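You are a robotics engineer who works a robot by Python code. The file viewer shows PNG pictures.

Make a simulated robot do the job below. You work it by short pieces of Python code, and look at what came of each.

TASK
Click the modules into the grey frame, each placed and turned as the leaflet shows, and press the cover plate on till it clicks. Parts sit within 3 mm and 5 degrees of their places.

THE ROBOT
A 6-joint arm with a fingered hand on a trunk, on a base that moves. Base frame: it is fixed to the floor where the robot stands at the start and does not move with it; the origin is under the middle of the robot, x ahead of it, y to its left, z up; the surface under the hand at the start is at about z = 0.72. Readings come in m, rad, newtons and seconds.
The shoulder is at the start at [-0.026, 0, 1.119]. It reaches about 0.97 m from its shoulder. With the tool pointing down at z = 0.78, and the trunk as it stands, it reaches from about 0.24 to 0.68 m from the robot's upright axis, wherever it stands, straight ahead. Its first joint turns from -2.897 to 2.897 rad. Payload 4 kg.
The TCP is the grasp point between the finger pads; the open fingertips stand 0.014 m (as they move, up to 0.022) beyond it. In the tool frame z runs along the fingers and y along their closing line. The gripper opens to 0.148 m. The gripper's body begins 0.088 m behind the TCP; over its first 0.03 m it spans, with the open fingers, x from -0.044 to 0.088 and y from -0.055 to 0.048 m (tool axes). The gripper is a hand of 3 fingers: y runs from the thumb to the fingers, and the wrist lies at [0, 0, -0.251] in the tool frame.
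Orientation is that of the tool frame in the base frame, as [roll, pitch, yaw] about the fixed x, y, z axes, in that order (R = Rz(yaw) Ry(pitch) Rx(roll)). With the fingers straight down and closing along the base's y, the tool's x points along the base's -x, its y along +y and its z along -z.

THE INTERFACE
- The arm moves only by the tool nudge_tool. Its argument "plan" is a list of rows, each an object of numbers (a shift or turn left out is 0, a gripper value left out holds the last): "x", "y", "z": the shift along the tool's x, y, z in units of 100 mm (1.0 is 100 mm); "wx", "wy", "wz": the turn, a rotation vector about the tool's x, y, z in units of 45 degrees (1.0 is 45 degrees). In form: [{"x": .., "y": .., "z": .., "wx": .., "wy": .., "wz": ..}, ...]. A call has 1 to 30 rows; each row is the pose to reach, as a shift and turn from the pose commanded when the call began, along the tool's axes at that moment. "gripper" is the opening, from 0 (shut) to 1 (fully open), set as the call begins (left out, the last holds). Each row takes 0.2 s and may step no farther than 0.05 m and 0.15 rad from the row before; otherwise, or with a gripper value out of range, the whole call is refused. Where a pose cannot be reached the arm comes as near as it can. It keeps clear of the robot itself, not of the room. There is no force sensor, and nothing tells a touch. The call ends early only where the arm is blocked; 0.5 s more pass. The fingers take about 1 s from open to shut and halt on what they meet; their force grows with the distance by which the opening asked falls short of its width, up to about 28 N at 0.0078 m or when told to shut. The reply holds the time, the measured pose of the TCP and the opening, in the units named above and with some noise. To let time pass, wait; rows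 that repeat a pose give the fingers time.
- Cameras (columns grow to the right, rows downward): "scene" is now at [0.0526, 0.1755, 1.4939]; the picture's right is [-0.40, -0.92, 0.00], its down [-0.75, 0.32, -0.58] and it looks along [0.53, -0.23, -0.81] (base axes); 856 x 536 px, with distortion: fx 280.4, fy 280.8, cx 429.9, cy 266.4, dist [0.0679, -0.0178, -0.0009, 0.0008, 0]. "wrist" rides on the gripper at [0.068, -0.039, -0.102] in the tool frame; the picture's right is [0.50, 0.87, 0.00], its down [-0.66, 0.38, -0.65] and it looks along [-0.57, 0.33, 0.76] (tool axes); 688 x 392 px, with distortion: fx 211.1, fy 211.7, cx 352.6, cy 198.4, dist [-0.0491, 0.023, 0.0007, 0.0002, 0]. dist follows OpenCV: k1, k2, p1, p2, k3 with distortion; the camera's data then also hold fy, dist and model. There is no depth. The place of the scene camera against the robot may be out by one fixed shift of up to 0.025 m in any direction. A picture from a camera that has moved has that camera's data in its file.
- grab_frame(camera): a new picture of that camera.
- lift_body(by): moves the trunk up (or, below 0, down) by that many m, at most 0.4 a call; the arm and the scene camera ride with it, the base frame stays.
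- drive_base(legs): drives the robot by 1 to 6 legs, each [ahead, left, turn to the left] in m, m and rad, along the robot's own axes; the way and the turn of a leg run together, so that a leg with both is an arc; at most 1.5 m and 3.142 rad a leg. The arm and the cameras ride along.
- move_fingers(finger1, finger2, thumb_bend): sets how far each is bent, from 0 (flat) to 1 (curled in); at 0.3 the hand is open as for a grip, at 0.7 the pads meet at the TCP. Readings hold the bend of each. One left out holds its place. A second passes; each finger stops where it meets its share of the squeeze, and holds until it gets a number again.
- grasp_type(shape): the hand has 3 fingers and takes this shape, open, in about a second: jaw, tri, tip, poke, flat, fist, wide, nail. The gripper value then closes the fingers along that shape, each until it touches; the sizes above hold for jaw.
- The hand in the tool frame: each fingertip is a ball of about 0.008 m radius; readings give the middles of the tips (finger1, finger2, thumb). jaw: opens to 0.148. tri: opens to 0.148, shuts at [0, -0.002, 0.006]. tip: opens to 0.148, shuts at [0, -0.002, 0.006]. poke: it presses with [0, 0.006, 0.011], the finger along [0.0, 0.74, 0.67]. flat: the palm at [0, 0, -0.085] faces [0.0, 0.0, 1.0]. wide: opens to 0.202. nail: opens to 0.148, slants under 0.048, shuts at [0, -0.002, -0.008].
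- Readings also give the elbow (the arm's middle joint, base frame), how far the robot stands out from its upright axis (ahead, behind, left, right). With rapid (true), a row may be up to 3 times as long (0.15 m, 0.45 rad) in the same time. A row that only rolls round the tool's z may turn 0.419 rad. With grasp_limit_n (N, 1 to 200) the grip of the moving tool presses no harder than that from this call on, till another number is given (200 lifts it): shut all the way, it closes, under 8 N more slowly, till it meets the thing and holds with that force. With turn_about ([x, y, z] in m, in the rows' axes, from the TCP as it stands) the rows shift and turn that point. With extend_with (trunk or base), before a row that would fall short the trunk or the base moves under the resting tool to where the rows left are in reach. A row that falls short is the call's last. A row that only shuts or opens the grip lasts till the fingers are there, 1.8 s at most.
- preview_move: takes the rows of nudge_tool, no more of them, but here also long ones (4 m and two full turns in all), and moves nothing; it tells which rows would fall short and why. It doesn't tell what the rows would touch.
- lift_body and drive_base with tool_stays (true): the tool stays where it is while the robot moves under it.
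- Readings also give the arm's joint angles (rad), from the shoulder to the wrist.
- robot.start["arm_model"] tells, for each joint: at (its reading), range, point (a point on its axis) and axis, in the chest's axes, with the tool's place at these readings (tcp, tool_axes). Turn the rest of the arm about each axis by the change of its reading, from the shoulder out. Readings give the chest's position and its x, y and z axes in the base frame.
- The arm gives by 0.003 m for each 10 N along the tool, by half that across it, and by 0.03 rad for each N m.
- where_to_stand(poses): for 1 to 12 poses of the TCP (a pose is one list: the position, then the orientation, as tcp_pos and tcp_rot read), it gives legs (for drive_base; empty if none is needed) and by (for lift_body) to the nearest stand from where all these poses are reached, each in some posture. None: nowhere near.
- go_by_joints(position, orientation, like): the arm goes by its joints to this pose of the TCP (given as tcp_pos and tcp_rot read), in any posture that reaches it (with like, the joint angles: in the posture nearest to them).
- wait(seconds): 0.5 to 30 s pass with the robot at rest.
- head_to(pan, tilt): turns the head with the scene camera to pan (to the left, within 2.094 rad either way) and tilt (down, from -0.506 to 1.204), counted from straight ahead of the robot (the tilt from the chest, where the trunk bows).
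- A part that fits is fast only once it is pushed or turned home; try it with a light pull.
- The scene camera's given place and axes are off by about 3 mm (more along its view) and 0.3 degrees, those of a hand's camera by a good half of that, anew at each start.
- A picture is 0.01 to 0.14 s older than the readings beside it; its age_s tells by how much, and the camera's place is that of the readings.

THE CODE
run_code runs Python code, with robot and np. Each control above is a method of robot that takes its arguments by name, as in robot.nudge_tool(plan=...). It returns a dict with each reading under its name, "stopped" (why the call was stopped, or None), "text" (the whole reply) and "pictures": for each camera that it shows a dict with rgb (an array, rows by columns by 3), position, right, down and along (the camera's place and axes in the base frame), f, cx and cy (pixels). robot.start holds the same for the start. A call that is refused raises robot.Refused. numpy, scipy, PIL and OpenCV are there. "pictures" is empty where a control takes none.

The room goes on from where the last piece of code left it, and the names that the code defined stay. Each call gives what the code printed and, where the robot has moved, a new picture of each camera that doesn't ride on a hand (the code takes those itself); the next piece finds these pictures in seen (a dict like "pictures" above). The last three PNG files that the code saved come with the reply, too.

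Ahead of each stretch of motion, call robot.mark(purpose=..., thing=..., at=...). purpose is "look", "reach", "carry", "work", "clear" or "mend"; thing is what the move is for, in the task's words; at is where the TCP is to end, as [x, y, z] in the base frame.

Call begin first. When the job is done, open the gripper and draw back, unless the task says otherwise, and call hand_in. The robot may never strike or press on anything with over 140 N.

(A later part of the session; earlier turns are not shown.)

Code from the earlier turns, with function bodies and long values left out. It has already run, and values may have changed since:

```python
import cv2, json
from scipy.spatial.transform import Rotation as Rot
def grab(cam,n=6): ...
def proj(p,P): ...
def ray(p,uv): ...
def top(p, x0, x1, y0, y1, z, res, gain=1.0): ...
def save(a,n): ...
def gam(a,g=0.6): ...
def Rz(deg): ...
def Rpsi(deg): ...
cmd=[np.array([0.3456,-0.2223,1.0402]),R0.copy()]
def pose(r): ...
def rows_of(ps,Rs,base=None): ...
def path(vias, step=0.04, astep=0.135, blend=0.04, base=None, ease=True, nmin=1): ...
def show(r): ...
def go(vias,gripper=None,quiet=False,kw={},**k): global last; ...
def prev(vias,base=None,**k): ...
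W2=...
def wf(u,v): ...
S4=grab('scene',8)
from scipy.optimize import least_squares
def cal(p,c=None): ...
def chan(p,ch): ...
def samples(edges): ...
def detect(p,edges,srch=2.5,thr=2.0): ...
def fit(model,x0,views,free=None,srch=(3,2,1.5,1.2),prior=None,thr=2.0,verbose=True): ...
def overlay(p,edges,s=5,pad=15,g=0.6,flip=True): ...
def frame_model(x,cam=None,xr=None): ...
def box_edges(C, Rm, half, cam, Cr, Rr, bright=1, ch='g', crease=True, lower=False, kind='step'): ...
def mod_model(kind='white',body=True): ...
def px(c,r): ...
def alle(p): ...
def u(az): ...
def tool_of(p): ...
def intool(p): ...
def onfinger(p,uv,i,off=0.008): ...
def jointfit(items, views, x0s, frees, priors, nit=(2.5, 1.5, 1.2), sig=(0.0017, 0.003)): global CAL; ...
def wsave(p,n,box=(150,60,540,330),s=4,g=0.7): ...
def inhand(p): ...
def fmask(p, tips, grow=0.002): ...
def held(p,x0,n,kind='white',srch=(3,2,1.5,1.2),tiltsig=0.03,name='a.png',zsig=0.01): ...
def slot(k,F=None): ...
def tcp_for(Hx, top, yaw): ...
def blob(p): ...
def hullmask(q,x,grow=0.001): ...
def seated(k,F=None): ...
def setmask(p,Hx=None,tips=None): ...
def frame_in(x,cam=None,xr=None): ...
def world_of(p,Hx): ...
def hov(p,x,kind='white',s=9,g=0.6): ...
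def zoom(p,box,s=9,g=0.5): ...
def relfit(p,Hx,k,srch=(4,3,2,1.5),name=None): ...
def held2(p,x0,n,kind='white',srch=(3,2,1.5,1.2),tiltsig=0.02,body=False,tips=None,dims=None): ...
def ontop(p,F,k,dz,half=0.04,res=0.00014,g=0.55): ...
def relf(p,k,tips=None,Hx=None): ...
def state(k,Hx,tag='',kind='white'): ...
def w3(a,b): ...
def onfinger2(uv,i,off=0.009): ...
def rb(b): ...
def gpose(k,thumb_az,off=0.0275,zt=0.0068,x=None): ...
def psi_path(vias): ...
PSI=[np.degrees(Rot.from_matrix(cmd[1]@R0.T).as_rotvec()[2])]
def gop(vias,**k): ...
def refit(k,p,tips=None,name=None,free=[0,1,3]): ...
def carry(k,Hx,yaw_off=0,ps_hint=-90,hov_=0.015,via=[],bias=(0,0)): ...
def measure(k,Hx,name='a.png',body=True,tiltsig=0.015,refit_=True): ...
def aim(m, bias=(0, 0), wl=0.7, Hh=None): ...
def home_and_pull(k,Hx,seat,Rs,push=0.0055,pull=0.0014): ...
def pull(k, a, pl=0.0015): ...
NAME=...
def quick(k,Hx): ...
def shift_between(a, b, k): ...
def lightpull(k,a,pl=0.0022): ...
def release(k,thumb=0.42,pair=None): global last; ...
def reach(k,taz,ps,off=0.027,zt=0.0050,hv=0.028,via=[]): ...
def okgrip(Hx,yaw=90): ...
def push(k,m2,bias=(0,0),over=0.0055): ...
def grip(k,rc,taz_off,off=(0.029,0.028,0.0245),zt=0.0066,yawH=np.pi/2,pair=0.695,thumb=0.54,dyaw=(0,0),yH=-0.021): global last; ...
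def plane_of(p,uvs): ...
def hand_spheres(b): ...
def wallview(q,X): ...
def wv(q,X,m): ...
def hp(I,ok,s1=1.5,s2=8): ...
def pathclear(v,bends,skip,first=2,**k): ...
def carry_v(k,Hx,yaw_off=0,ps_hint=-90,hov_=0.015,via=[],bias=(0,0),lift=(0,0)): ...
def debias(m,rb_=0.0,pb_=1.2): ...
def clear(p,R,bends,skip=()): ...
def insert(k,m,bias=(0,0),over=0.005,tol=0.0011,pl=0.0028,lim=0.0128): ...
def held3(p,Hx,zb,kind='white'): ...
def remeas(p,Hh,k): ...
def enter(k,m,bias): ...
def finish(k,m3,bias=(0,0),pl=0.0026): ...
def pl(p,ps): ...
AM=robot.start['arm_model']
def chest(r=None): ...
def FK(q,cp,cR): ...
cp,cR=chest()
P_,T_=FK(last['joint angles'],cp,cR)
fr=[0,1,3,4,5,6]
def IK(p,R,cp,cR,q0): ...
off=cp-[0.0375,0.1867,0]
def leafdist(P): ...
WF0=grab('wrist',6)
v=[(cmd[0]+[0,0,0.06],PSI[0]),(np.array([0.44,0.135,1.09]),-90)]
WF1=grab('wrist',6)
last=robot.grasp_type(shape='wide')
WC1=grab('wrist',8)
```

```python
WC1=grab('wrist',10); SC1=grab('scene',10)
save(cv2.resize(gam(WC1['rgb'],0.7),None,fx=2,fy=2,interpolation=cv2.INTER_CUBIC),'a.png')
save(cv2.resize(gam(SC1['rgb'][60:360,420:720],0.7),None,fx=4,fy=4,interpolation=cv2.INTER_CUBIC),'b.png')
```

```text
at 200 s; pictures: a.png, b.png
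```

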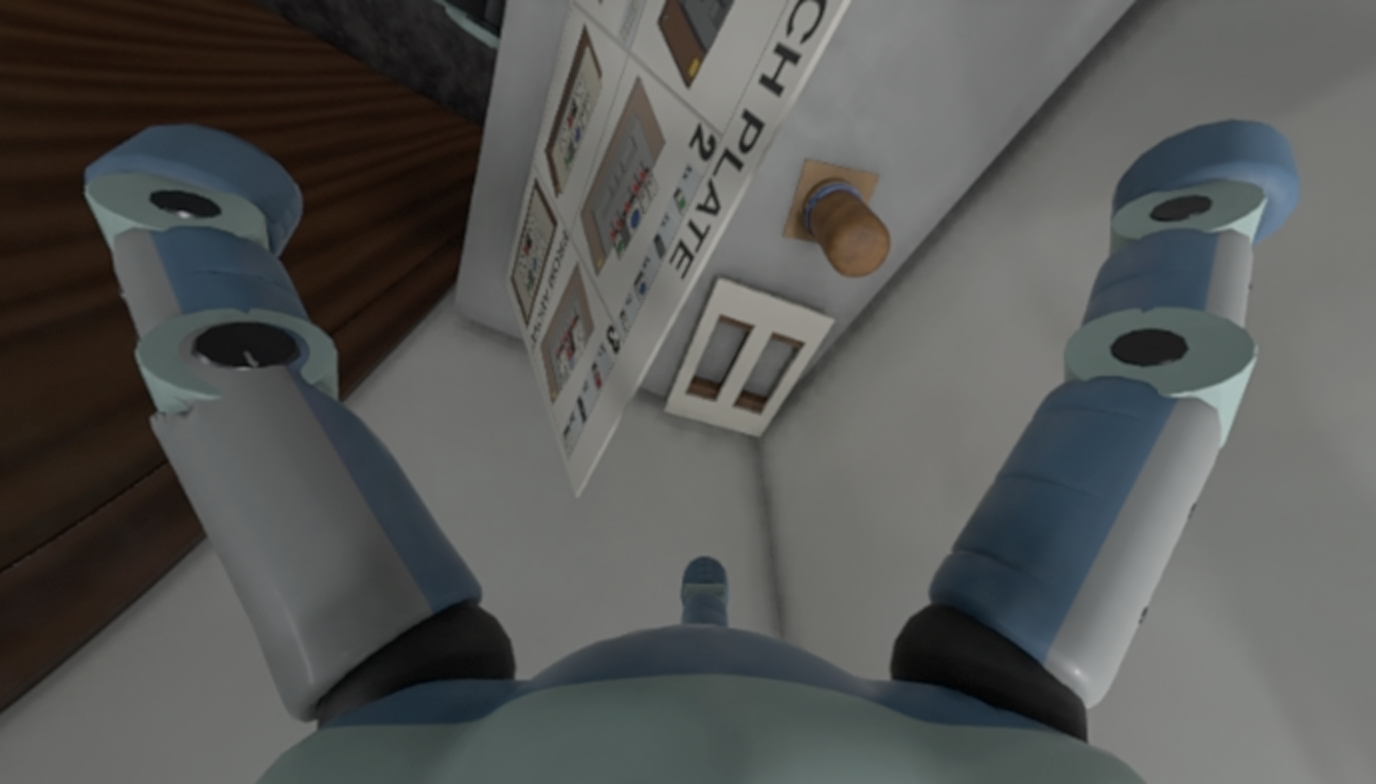

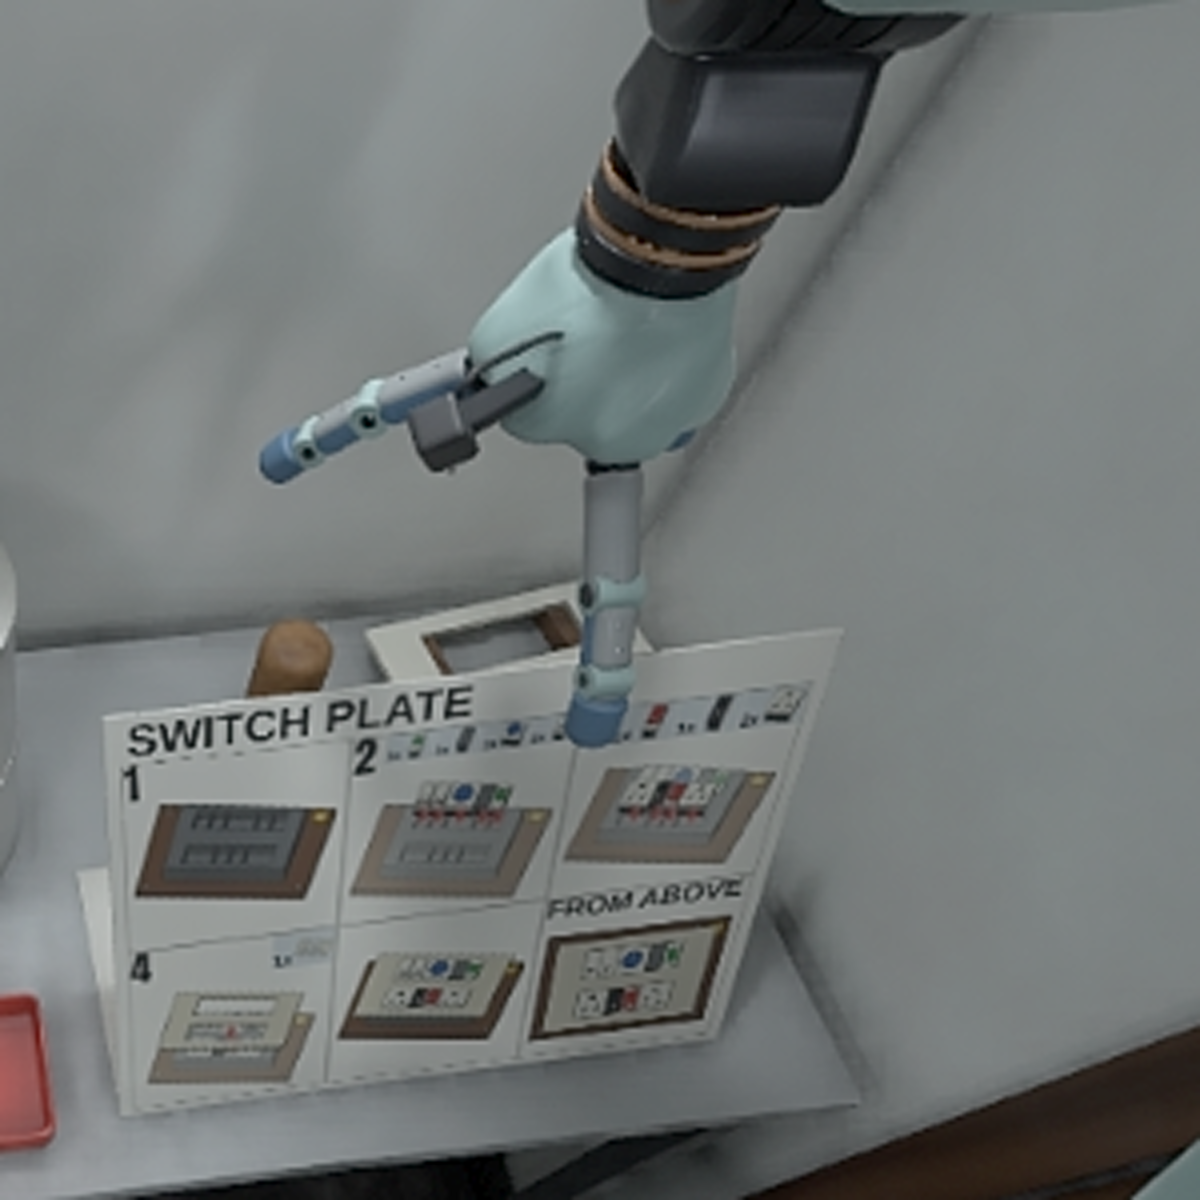

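```python
def raw2(xy): return (np.array(xy,float)+0.5)/2-0.5
def fingerpt(p,uv,az,w):
    # point on the side face of a radial finger (azimuth az in the tool frame), side offset w
    c=cal(p); t,R=tool_of(p); o=R.T@(c['position']-t); d=R.T@ray(c,uv)[0]
    er=np.array([np.cos(az),np.sin(az),0]); n=np.array([-er[1],er[0],0]); 
    if n@o<0: n=-n
    s=(w-n@o)/(n@d); X=o+s*d; return np.round([X@er*1e3,X[2]*1e3],1)
for w_ in (0.009,0.011):
  print('w',w_)
  for nm,P_,pts in(('wide',WC1,[((185,204),-90),((247,345),-90),((1182,208),30),((1149,347),30)]),('jaw',W2,[((397,236),-90),((372,340),-90),((1006,236),30),((1037,341),30)])):
    print(nm,[list(fingerpt(P_,raw2(uv),np.radians(az),w_)) for uv,az in pts])
r=robot.grab_frame(camera='wrist'); print(r['text'])
# room corner
def planeof(p,a,b):
    c=cal(p); n=np.cross(ray(c,a)[0],ray(c,b)[0]); n/=np.linalg.norm(n); return c['position'],n
L=[planeof(WC1,raw2((759,450)),raw2((783,630))),planeof(W2,raw2((592,480)),raw2((545,660))),planeof(SC1,np.array((660,520))/4+[419.6,59.6],np.array((970,40))/4+[419.6,59.6]),planeof(S4,(735,175),(835,90))]
for o,n in L: print(np.round(o,3),np.round(n,3))
for z in (0.8,0.95):
  for sel in([0,1],[0,1,2],[0,1,2,3]):
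    A=np.array([L[i][1][:2] for i in sel]); b=np.array([L[i][1]@(L[i][0]-[0,0,z]) for i in sel]); X=np.linalg.lstsq(A,b,rcond=None)[0]; print(z,sel,np.round(X,4),np.round(A@X-b,4))
```

```text
w 0.009
wide [[np.float64(100.0), np.float64(-31.7)], [np.float64(77.3), np.float64(-54.3)], [np.float64(98.3), np.float64(-28.8)], [np.float64(77.0), np.float64(-54.3)]]
jaw [[np.float64(78.5), np.float64(-15.2)], [np.float64(66.9), np.float64(-45.3)], [np.float64(78.7), np.float64(-14.6)], [np.float64(67.6), np.float64(-45.8)]]
w 0.011
wide [[np.float64(97.9), np.float64(-34.1)], [np.float64(76.0), np.float64(-56.0)], [np.float64(96.3), np.float64(-31.2)], [np.float64(75.7), np.float64(-55.9)]]
jaw [[np.float64(77.2), np.float64(-18.1)], [np.float64(66.0), np.float64(-47.2)], [np.float64(77.3), np.float64(-17.5)], [np.float64(66.6), np.float64(-47.7)]]
taken
[ 0.441 -0.359  1.193] [-0.765 -0.644  0.004]
[ 0.425 -0.286  1.188] [-0.806 -0.592 -0.014]
[ 0.132 -0.171  1.486] [-0.667 -0.745  0.013]
[0.089 0.388 1.486] [-0.857 -0.516  0.006]
0.8 [0, 1] [ 0.8091 -0.7985] [0. 0.]
0.8 [0, 1, 2] [ 0.7887 -0.7722] [-0.0013  0.0009  0.0004]
0.8 [0, 1, 2, 3] [ 0.7791 -0.7622] [-0.0004  0.0027 -0.0006 -0.0017]
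0.95 [0, 1] [ 0.7821 -0.7654] [0. 0.]
0.95 [0, 1, 2] [ 0.7765 -0.7582] [-0.0004  0.0002  0.0001]
0.95 [0, 1, 2, 3] [ 0.7752 -0.7569] [-0.0002  0.0005 -0.     -0.0002]
at 200 s; pictures: none, as the robot has not moved
```

```python
def plate_R(x): return Rot.from_rotvec([x[10],x[11],0]).as_matrix()@Rz(np.degrees(x[3]))
def plate_model(sign_out=1,sign_win=1,kind='step',sides=True,wins=True,ch='g'):
    # x: c(3), theta (short axis azimuth), long, short, win long, win short, pitch, thickness, rx, ry
    def m(x,cam,xr):
        R=plate_R(x); C=np.array(x[:3]); cl=plate_R(xr).T@(cam-np.array(xr[:3])); E=[]
        def rectedges(c0,hx,hy,c0r,hxr,hyr,inward):
            for a,s in((0,1),(0,-1),(1,1),(1,-1)):
                h=[hx,hy]; hr=[hxr,hyr]; m_=np.array([c0,0,0.]); m_[a]+=s*h[a]; d=np.zeros(3); d[1-a]=h[1-a]-0.002
                N=np.zeros(3); N[a]=-s*inward
                pos=(c0r if a==0 else 0)+s*hr[a]; facing=(cl[a]-pos)*s*inward>0
                n=max(4,int(hr[1-a]*2/0.006))
                E.append((C+R@(m_-d),C+R@(m_+d),R@N,'step' if facing else kind,ch,n))
                if facing and sides and inward==1: E.append((C+R@(m_-d-[0,0,x[9]]),C+R@(m_+d-[0,0,x[9]]),R@N,'abs',ch,n))
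        rectedges(0,x[5]/2,x[4]/2,0,xr[5]/2,xr[4]/2,1)
        if wins:
            for s in(1,-1): rectedges(s*x[8]/2,x[7]/2,x[6]/2,s*xr[8]/2,xr[7]/2,xr[6]/2,-1)
        return E
    return m
PL=np.array([0.647,-0.621,0.748,np.radians(9.7),0.213,0.150,0.133,0.046,0.070,0.005,0,0])
pm=plate_model(sides=False)
for views in([WC1],[W2]):
    x=fit(pm,PL,views,free=[0,1,2,3,4,5,6,7],srch=(2,1.5,1.2),thr=1.0); print(np.round(x[:3],4),np.round(np.degrees(x[3]),2),np.round(x[4:10]*1e3,1))
x=fit(pm,PL,[WC1,W2],free=[0,1,2,3,4,5,6,7,8],srch=(2,1.5,1.2),thr=1.0); print(np.round(x[:3],4),np.round(np.degrees(x[3]),2),np.round(x[4:10]*1e3,1))
PL=fit(pm,PL,[WC1],free=[0,1,2,3,4,5,6,7],srch=(2,1.5,1.2),thr=1.0)
save(zoom(WC1,(325,130,425,225),10,0.7),'a.png'); save(overlay(WC1,pm(PL,cal(WC1)['position'],PL),9,8,0.7),'b.png')
```

```text
n 234 med res px 0.098
[ 0.6515 -0.6239  0.7492] 9.85 [216.  151.7 131.4  44.9  70.    5. ]
n 234 med res px 0.098
[ 0.6518 -0.6239  0.747 ] 9.88 [216.6 151.8 131.1  44.9  70.    5. ]
n 476 med res px 0.101
[ 0.6563 -0.6303  0.7386] 9.84 [221.  155.  134.2  45.8  71.5   5. ]
n 234 med res px 0.098
at 200 s; pictures: a.png, b.png
```

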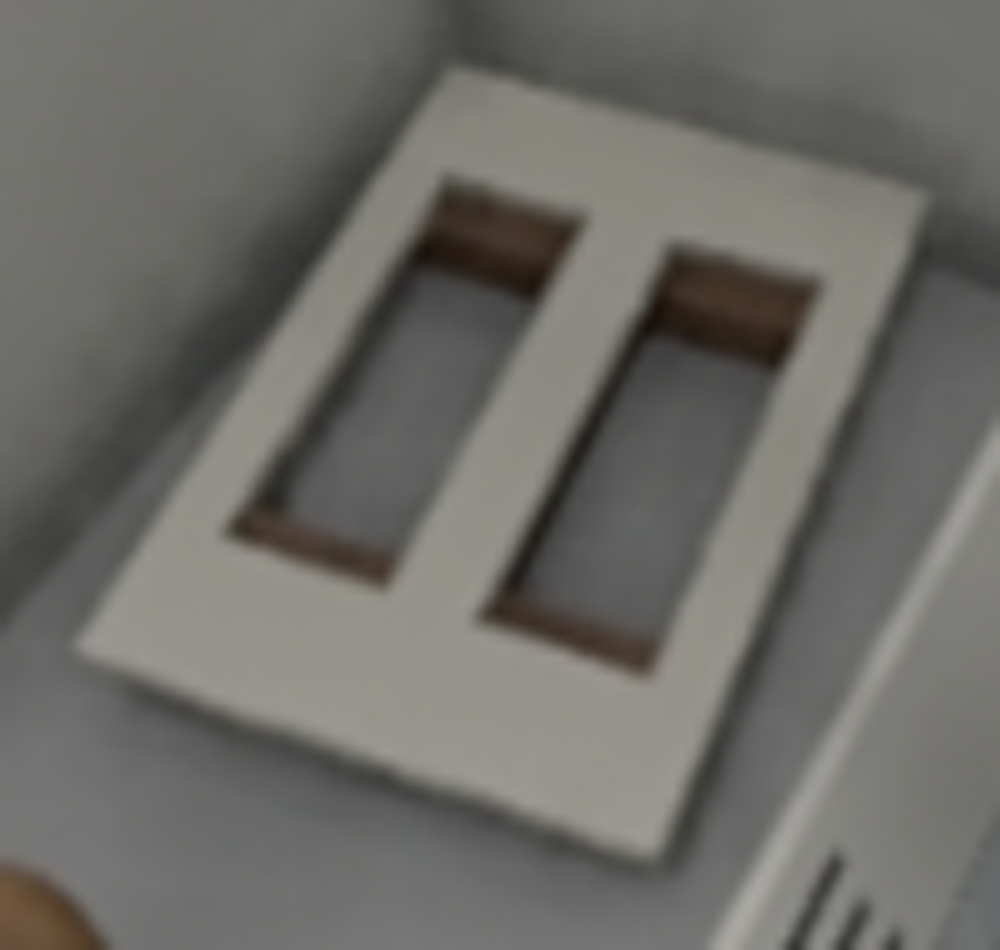

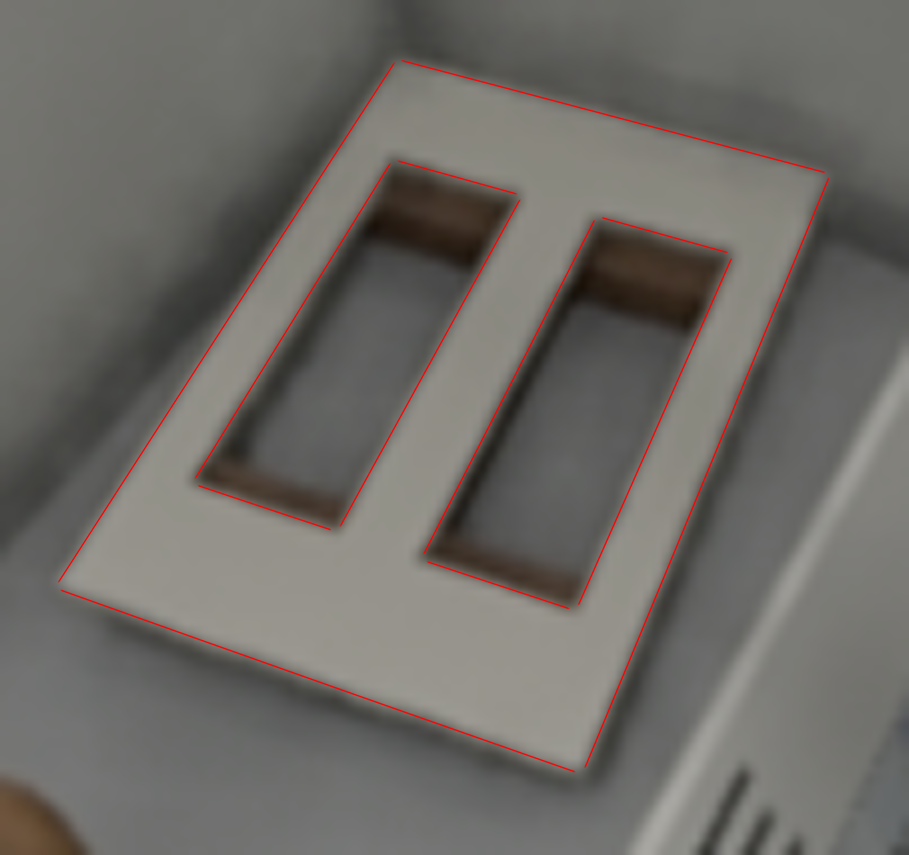

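```python
NAME['cover']='cover plate'
PSI[0]=-90.0
th=np.degrees(PL[3]); psg=th-180
G=np.r_[PL[:2],0]+u(th+90)*0.018
print(G,psg)
v=[(np.array([0.60,-0.565,1.085]),psg),(np.array([G[0]-0.012,G[1]+0.004,1.0]),psg),(np.array([G[0]-0.004,G[1],0.81]),psg)]
ps_,Rs_=path(psi_path(v),step=0.045,astep=0.143,blend=0.03)
tips=np.array([[0.104,0.06,-0.008],[-0.104,0.06,-0.008],[0,-0.12,-0.008]])
for p_,R_ in zip(ps_,Rs_): print(np.round(p_,3),np.round((p_+tips@R_.T),3).tolist())
r=prev(psi_path(v),step=0.045,astep=0.143,blend=0.03)
```

```text
[ 0.6484564  -0.60618271  0.        ] -170.14754701922962
[ 0.487 -0.433  1.09 ] [[0.555, -0.333, 1.097], [0.539, -0.541, 1.097], [0.368, -0.423, 1.098]]
[ 0.499 -0.446  1.089] [[0.579, -0.357, 1.097], [0.536, -0.56, 1.097], [0.381, -0.421, 1.097]]
[ 0.51  -0.46   1.089] [[0.602, -0.382, 1.097], [0.531, -0.578, 1.097], [0.398, -0.419, 1.097]]
[ 0.522 -0.473  1.088] [[0.623, -0.409, 1.096], [0.527, -0.593, 1.096], [0.416, -0.418, 1.096]]
[ 0.534 -0.487  1.088] [[0.643, -0.437, 1.096], [0.522, -0.606, 1.096], [0.436, -0.417, 1.096]]
[ 0.545 -0.501  1.087] [[0.661, -0.467, 1.095], [0.517, -0.618, 1.095], [0.458, -0.418, 1.095]]
[ 0.557 -0.515  1.087] [[0.676, -0.496, 1.095], [0.513, -0.626, 1.095], [0.482, -0.421, 1.095]]
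[ 0.569 -0.528  1.086] [[0.689, -0.526, 1.094], [0.51, -0.633, 1.094], [0.507, -0.425, 1.094]]
[ 0.58  -0.542  1.086] [[0.699, -0.556, 1.094], [0.508, -0.638, 1.094], [0.533, -0.431, 1.094]]
[ 0.592 -0.555  1.085] [[0.708, -0.586, 1.093], [0.507, -0.641, 1.093], [0.56, -0.44, 1.093]]
[ 0.605 -0.57   1.072] [[0.718, -0.611, 1.08], [0.513, -0.647, 1.08], [0.584, -0.452, 1.08]]
[ 0.62  -0.586  1.038] [[0.733, -0.627, 1.046], [0.528, -0.663, 1.046], [0.6, -0.467, 1.046]]
[ 0.634 -0.599  1.   ] [[0.747, -0.641, 1.008], [0.542, -0.676, 1.008], [0.613, -0.481, 1.008]]
[ 0.638 -0.603  0.958] [[0.751, -0.644, 0.966], [0.546, -0.68, 0.966], [0.618, -0.485, 0.966]]
[ 0.64  -0.604  0.915] [[0.753, -0.645, 0.923], [0.548, -0.681, 0.923], [0.62, -0.486, 0.923]]
[ 0.642 -0.605  0.872] [[0.755, -0.646, 0.88], [0.55, -0.682, 0.88], [0.621, -0.487, 0.88]]
[ 0.644 -0.606  0.829] [[0.756, -0.647, 0.837], [0.551, -0.683, 0.837], [0.623, -0.488, 0.837]]
[ 0.644 -0.606  0.81 ] [[0.757, -0.648, 0.818], [0.552, -0.683, 0.818], [0.624, -0.488, 0.818]]
18 every row is in reach
fingertips at the last pose, as now bent (base frame): [[0.747, -0.644, 0.821], [0.561, -0.675, 0.821], [0.626, -0.5, 0.822]]
at 200 s; pictures: scene
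```

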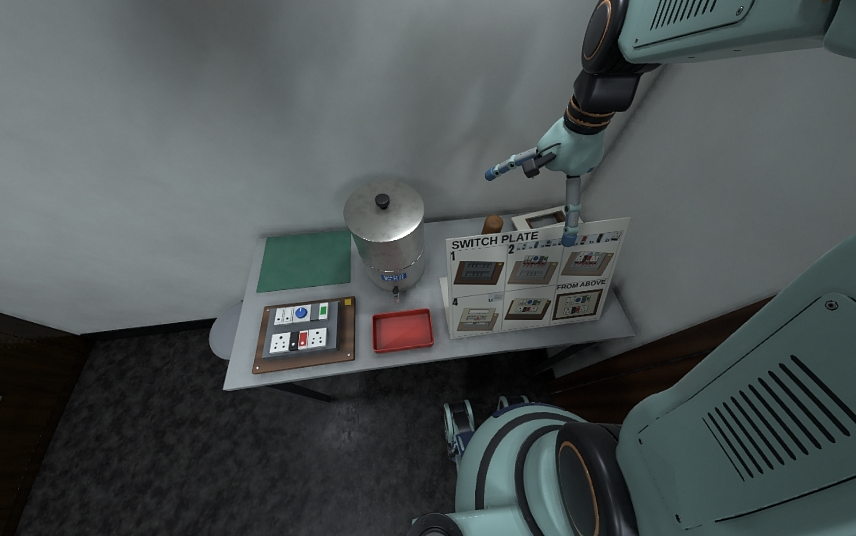

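```python
robot.mark(purpose="reach",thing="cover plate",at=[G[0],G[1],0.745])
gop(v,step=0.045,blend=0.03); print(last['fingertips'],last['bend'],last['trunk travel left (down, up)'])
WC2=grab('wrist',8)
save(zoom(WC2,(0,0,688,392),2,0.7),'a.png')
```

```text
t 204.2 stop None tcp [ 0.6448 -0.6054  0.8109] err mm [0.3 0.8 0.9] deg [0.15 0.03 0.06] grip 0.2013 bend [0.04, 0.06, 0.0] q [0.37, 0.962, 0.0, 1.192, 0.07, 0.862, 0.979]
[[0.0949, 0.0546, -0.0122], [-0.094, 0.054, -0.0106], [0.0002, -0.1091, -0.0121]] [0.04, 0.06, 0.0] [-0.27, 0.047]
at 204 s; pictures: scene, a.png
```

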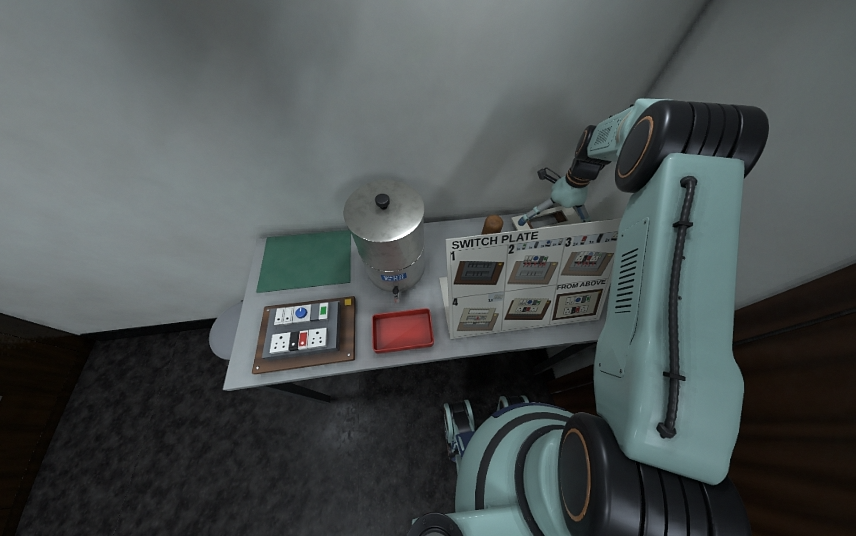

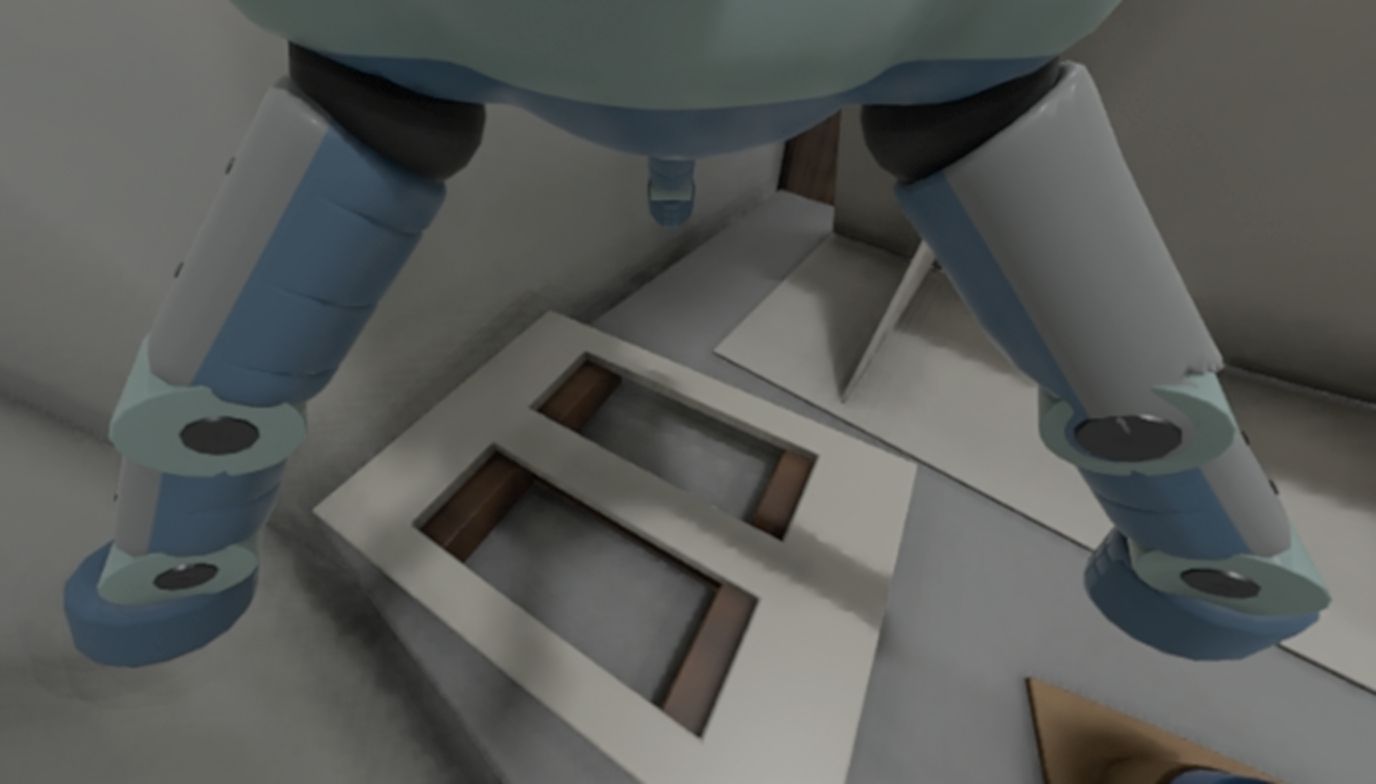

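```python
for nm,P_,pts in(('wide',WC2,[((1219,582),-90),((1128,437),-90),((186,576),30),((220,436),30)]),):
    print(nm,[list(fingerpt(P_,wf(*uv) if False else np.array([687,391])-raw2(uv),np.radians(az),0.010)) for uv,az in pts])
x=fit(pm,PL,[WC2],free=[0,1,2,3,4,5,6,7],srch=(5,3,2,1.5,1.2),thr=1.0); print(np.round(x[:3],4),np.round(np.degrees(x[3]),2),np.round(x[4:10]*1e3,1))
x2=fit(pm,x,[WC2],free=[0,1,2,3,4,5,6,7,10,11],srch=(1.5,1.2),thr=1.0); print(np.round(x2[:3],4),np.round(np.degrees(x2[[3,10,11]]),2),np.round(x2[4:10]*1e3,1))
save(overlay(WC2,pm(x,cal(WC2)['position'],x),4,8,0.7),'b.png')
save(zoom(WC2,(290,20,500,240),6,0.55),'a.png')
```

```text
wide [[np.float64(100.6), np.float64(-34.8)], [np.float64(76.6), np.float64(-55.3)], [np.float64(97.8), np.float64(-30.5)], [np.float64(76.8), np.float64(-55.4)]]
n 217 med res px 0.099
[ 0.6526 -0.6258  0.7477] 9.87 [214.6 150.9 133.3  46.4  70.    5. ]
n 217 med res px 0.093
[ 0.6525 -0.6256  0.7477] [ 9.89 -0.11 -0.09] [214.3 150.9 133.1  46.4  70.    5. ]
at 204 s; pictures: b.png, a.png
```

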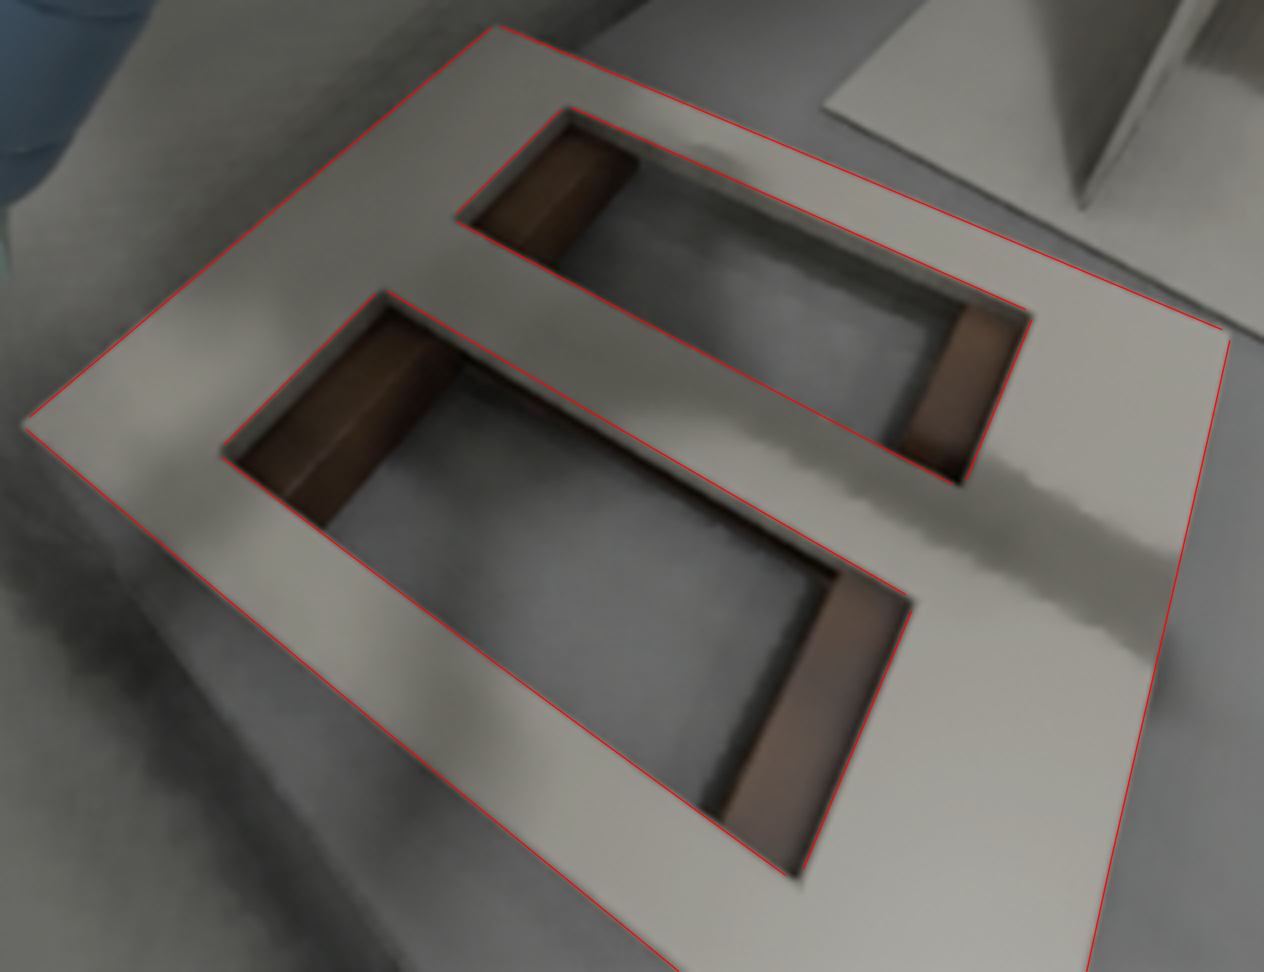

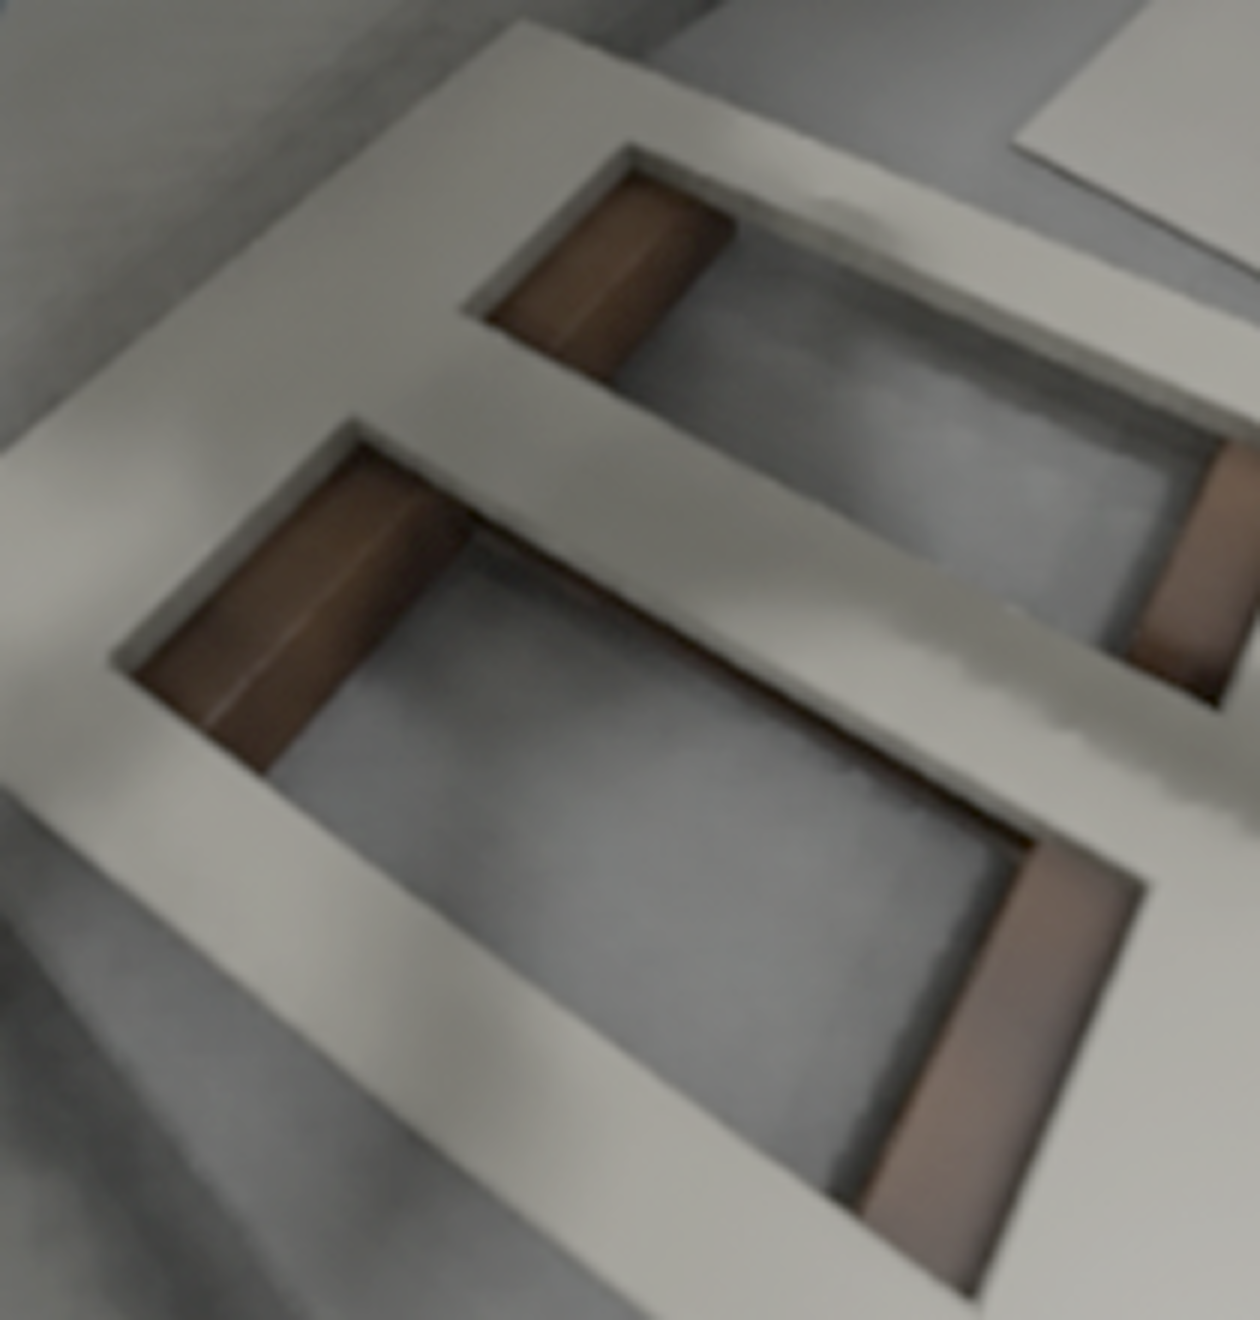

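```python
PL=x.copy(); PL[9]=0.008
e=tool_of(WC2)[0]-cmd[0]; print('e',e)
th=np.degrees(PL[3]); psg=th-180
G=np.r_[PL[:2],PL[2]-0.007]+u(th+90)*0.0185-e*[1,1,0]
print(G)
gop([(G+[0,0,0.03],psg),(G,psg)],step=0.02,blend=0.01)
WC3=grab('wrist',6)
x3=fit(pm,PL,[WC3],free=[0,1,2,3],srch=(5,3,2,1.5,1.2),thr=1.0)
t,R=tool_of(WC3); print('plate in tool',np.round(R.T@(x3[:3]-t)*1e3,1))
save(zoom(WC3,(0,0,688,392),2,0.7),'a.png')
```

```text
e [ 6.42602915e-04 -2.00734948e-04  3.14861604e-05]
[ 0.64875638 -0.60732817  0.74067524]
t 205.7 stop None tcp [ 0.6485 -0.6062  0.7407] err mm [-0.3  1.1  0. ] deg [0.15 0.03 0.16] grip 0.2013 bend [0.04, 0.06, 0.0] q [0.365, 1.107, 0.0, 1.11, 0.073, 0.799, 0.979]
n 195 med res px 0.2
plate in tool [ 0.7 18.6 -7.2]
at 206 s; pictures: scene, a.png
```

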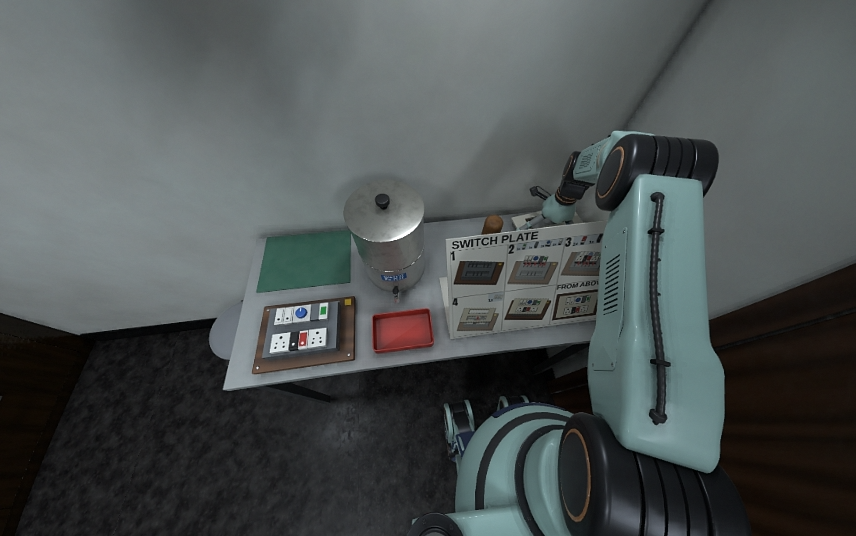

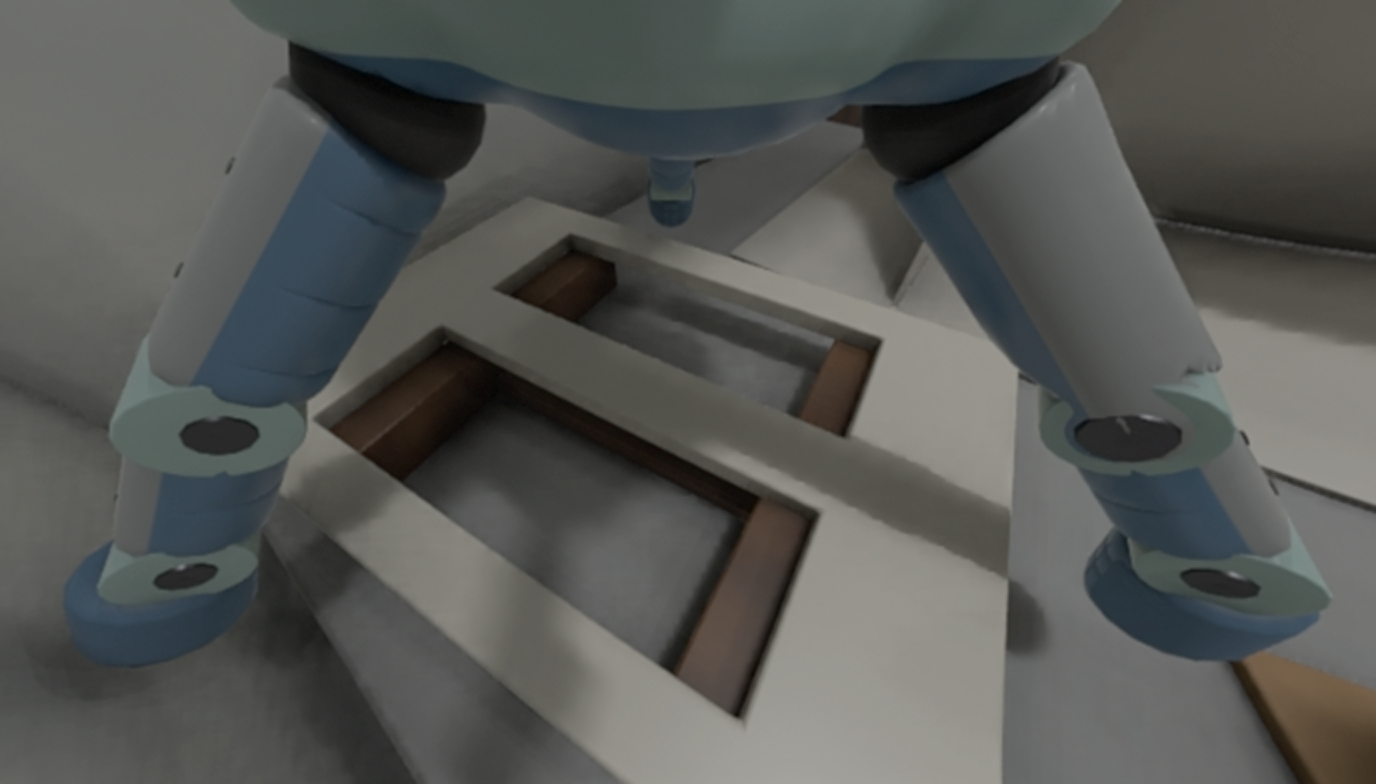

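```python
def ballov(p,tips,rad=0.008,s=2,g=0.7):
    q=inhand(p); c=cal(q); im=zoom(p,(0,0,688,392),s,g).copy()
    t,R=tool_of(p); cc=cal(p)
    for T in tips:
        X=t+R@np.array(T); d=X-cc['position']; d/=np.linalg.norm(d); a=np.cross(d,[0,0,1.]); a/=np.linalg.norm(a); b=np.cross(d,a)
        C=np.array([X+rad*(a*np.cos(f)+b*np.sin(f)) for f in np.linspace(0,2*np.pi,40)]); uv=proj(cc,C)
        cv2.polylines(im,[np.round((np.array([687.5,391.5])-uv)*s-0.5).astype(np.int32)],True,(255,0,0),1)
    return im
save(ballov(WC3,last['fingertips']),'a.png'); print(last['fingertips'])
save(ballov(WF0,[[0.0123, 0.0097, 0.0068], [-0.0119, 0.0096, 0.0065], [0.0003, -0.0685, 0.0053]]),'b.png')
```

```text
[[0.0949, 0.0546, -0.0122], [-0.094, 0.054, -0.0106], [0.0002, -0.1091, -0.0121]]
at 206 s; pictures: a.png, b.png
```

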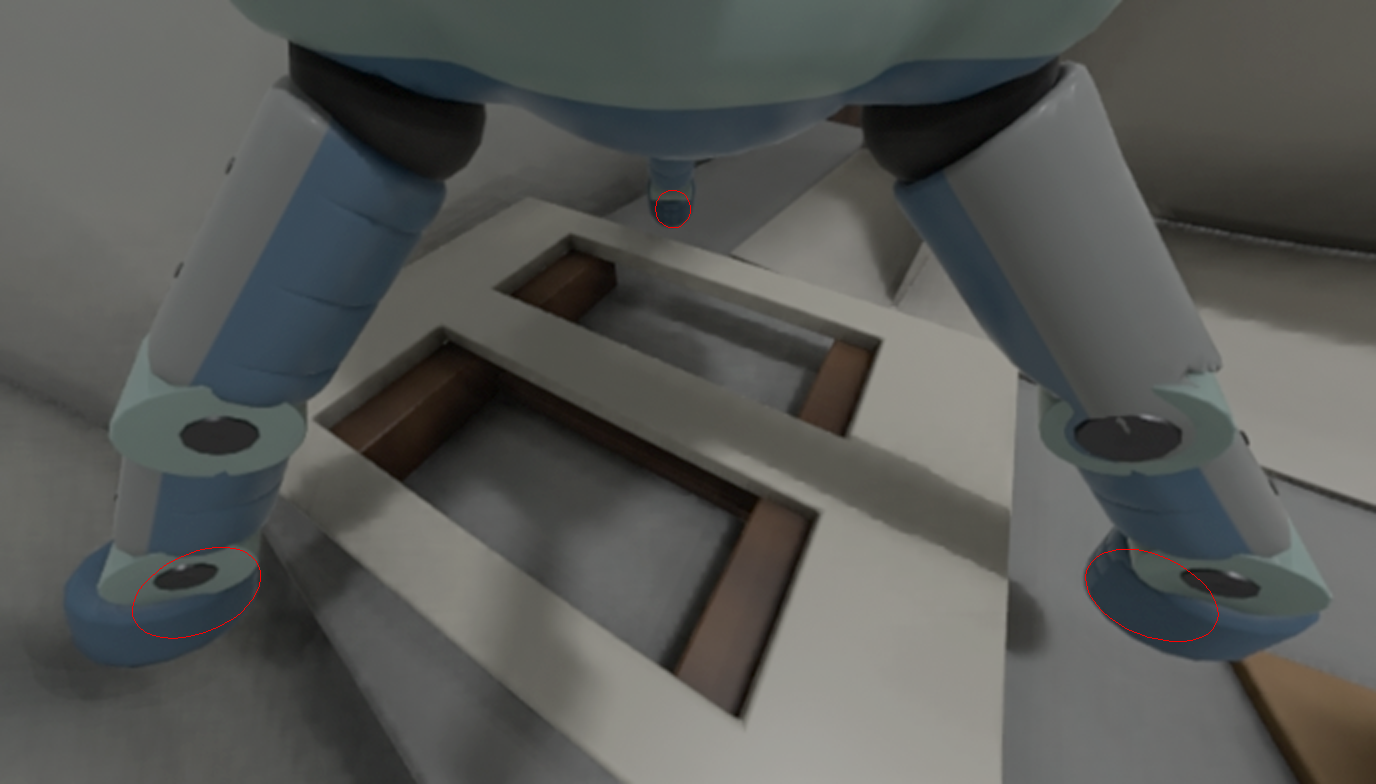

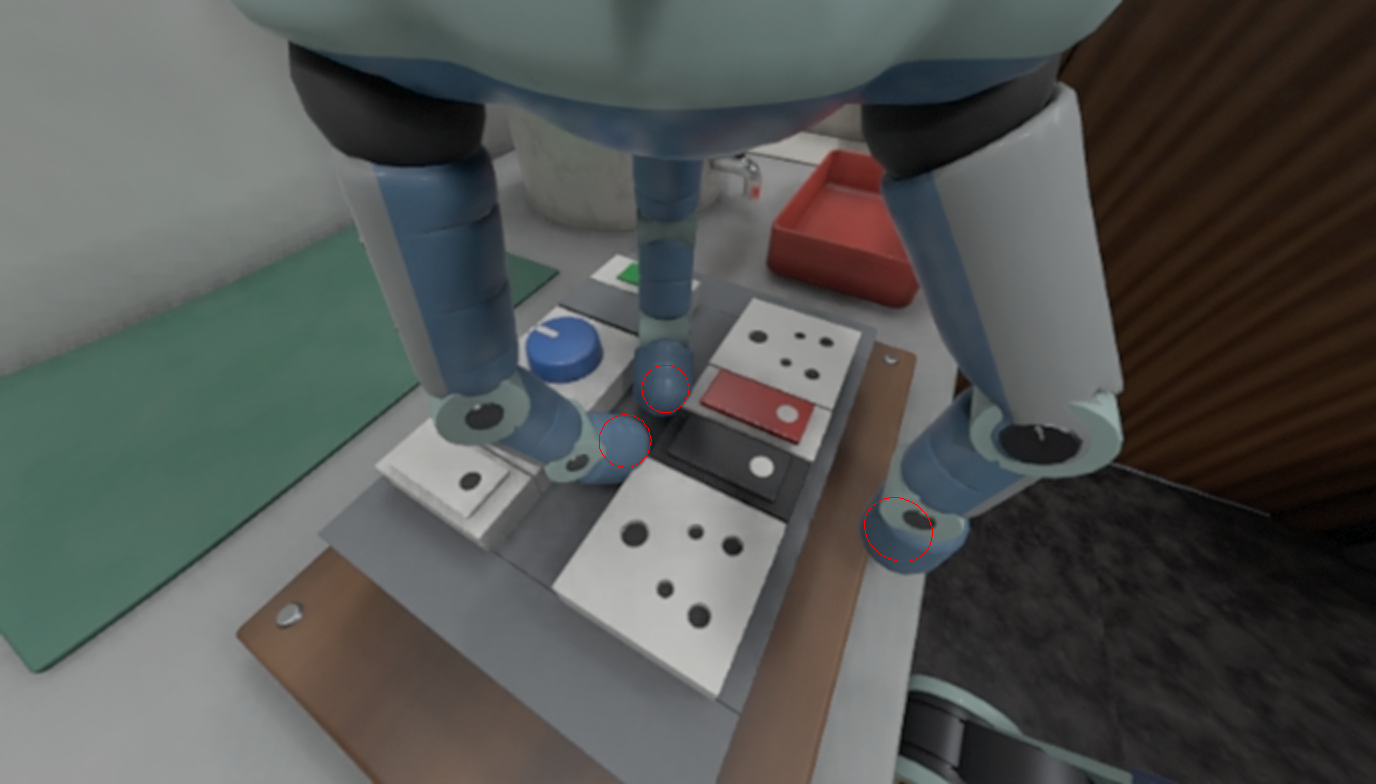

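```python
g1=cmd[0]-[0,0,0.0015]
r=go([(g1,cmd[1])],gripper=0.80,kw=dict(grasp_limit_n=14),nmin=4); print(last['fingertips'],last['bend'])
WC4=grab('wrist',6)
def plate_inhand(p,x0,tips=None,free=[0,1,2,3,10,11],srch=(4,3,2,1.5,1.2)):
    q=inhand(p); q['mask']=fmask(p,tips or last['fingertips'],0.001)
    x=fit(pm,x0,[q],free=free,srch=srch,thr=1.0)
    print('plate in hand mm',np.round(x[:3]*1e3,1),'yaw/tilt',np.round(np.degrees(x[[3,10,11]]),2),np.round(x[4:9]*1e3,1)); return x
save(ballov(WC4,last['fingertips']),'a.png')
```

```text
t 207.3 stop None tcp [ 0.6487 -0.6061  0.7431] err mm [-0.1  1.2  3.9] deg [ 0.11 -0.1   0.16] grip 0.1777 bend [0.2, 0.2, 0.15] q [0.365, 1.107, 0.0, 1.112, 0.072, 0.798, 0.981]
[[0.0818, 0.0464, -0.0021], [-0.0816, 0.0459, -0.0019], [-0.0002, -0.0939, -0.0024]] [0.2, 0.2, 0.15]
at 207 s; pictures: scene, a.png
```

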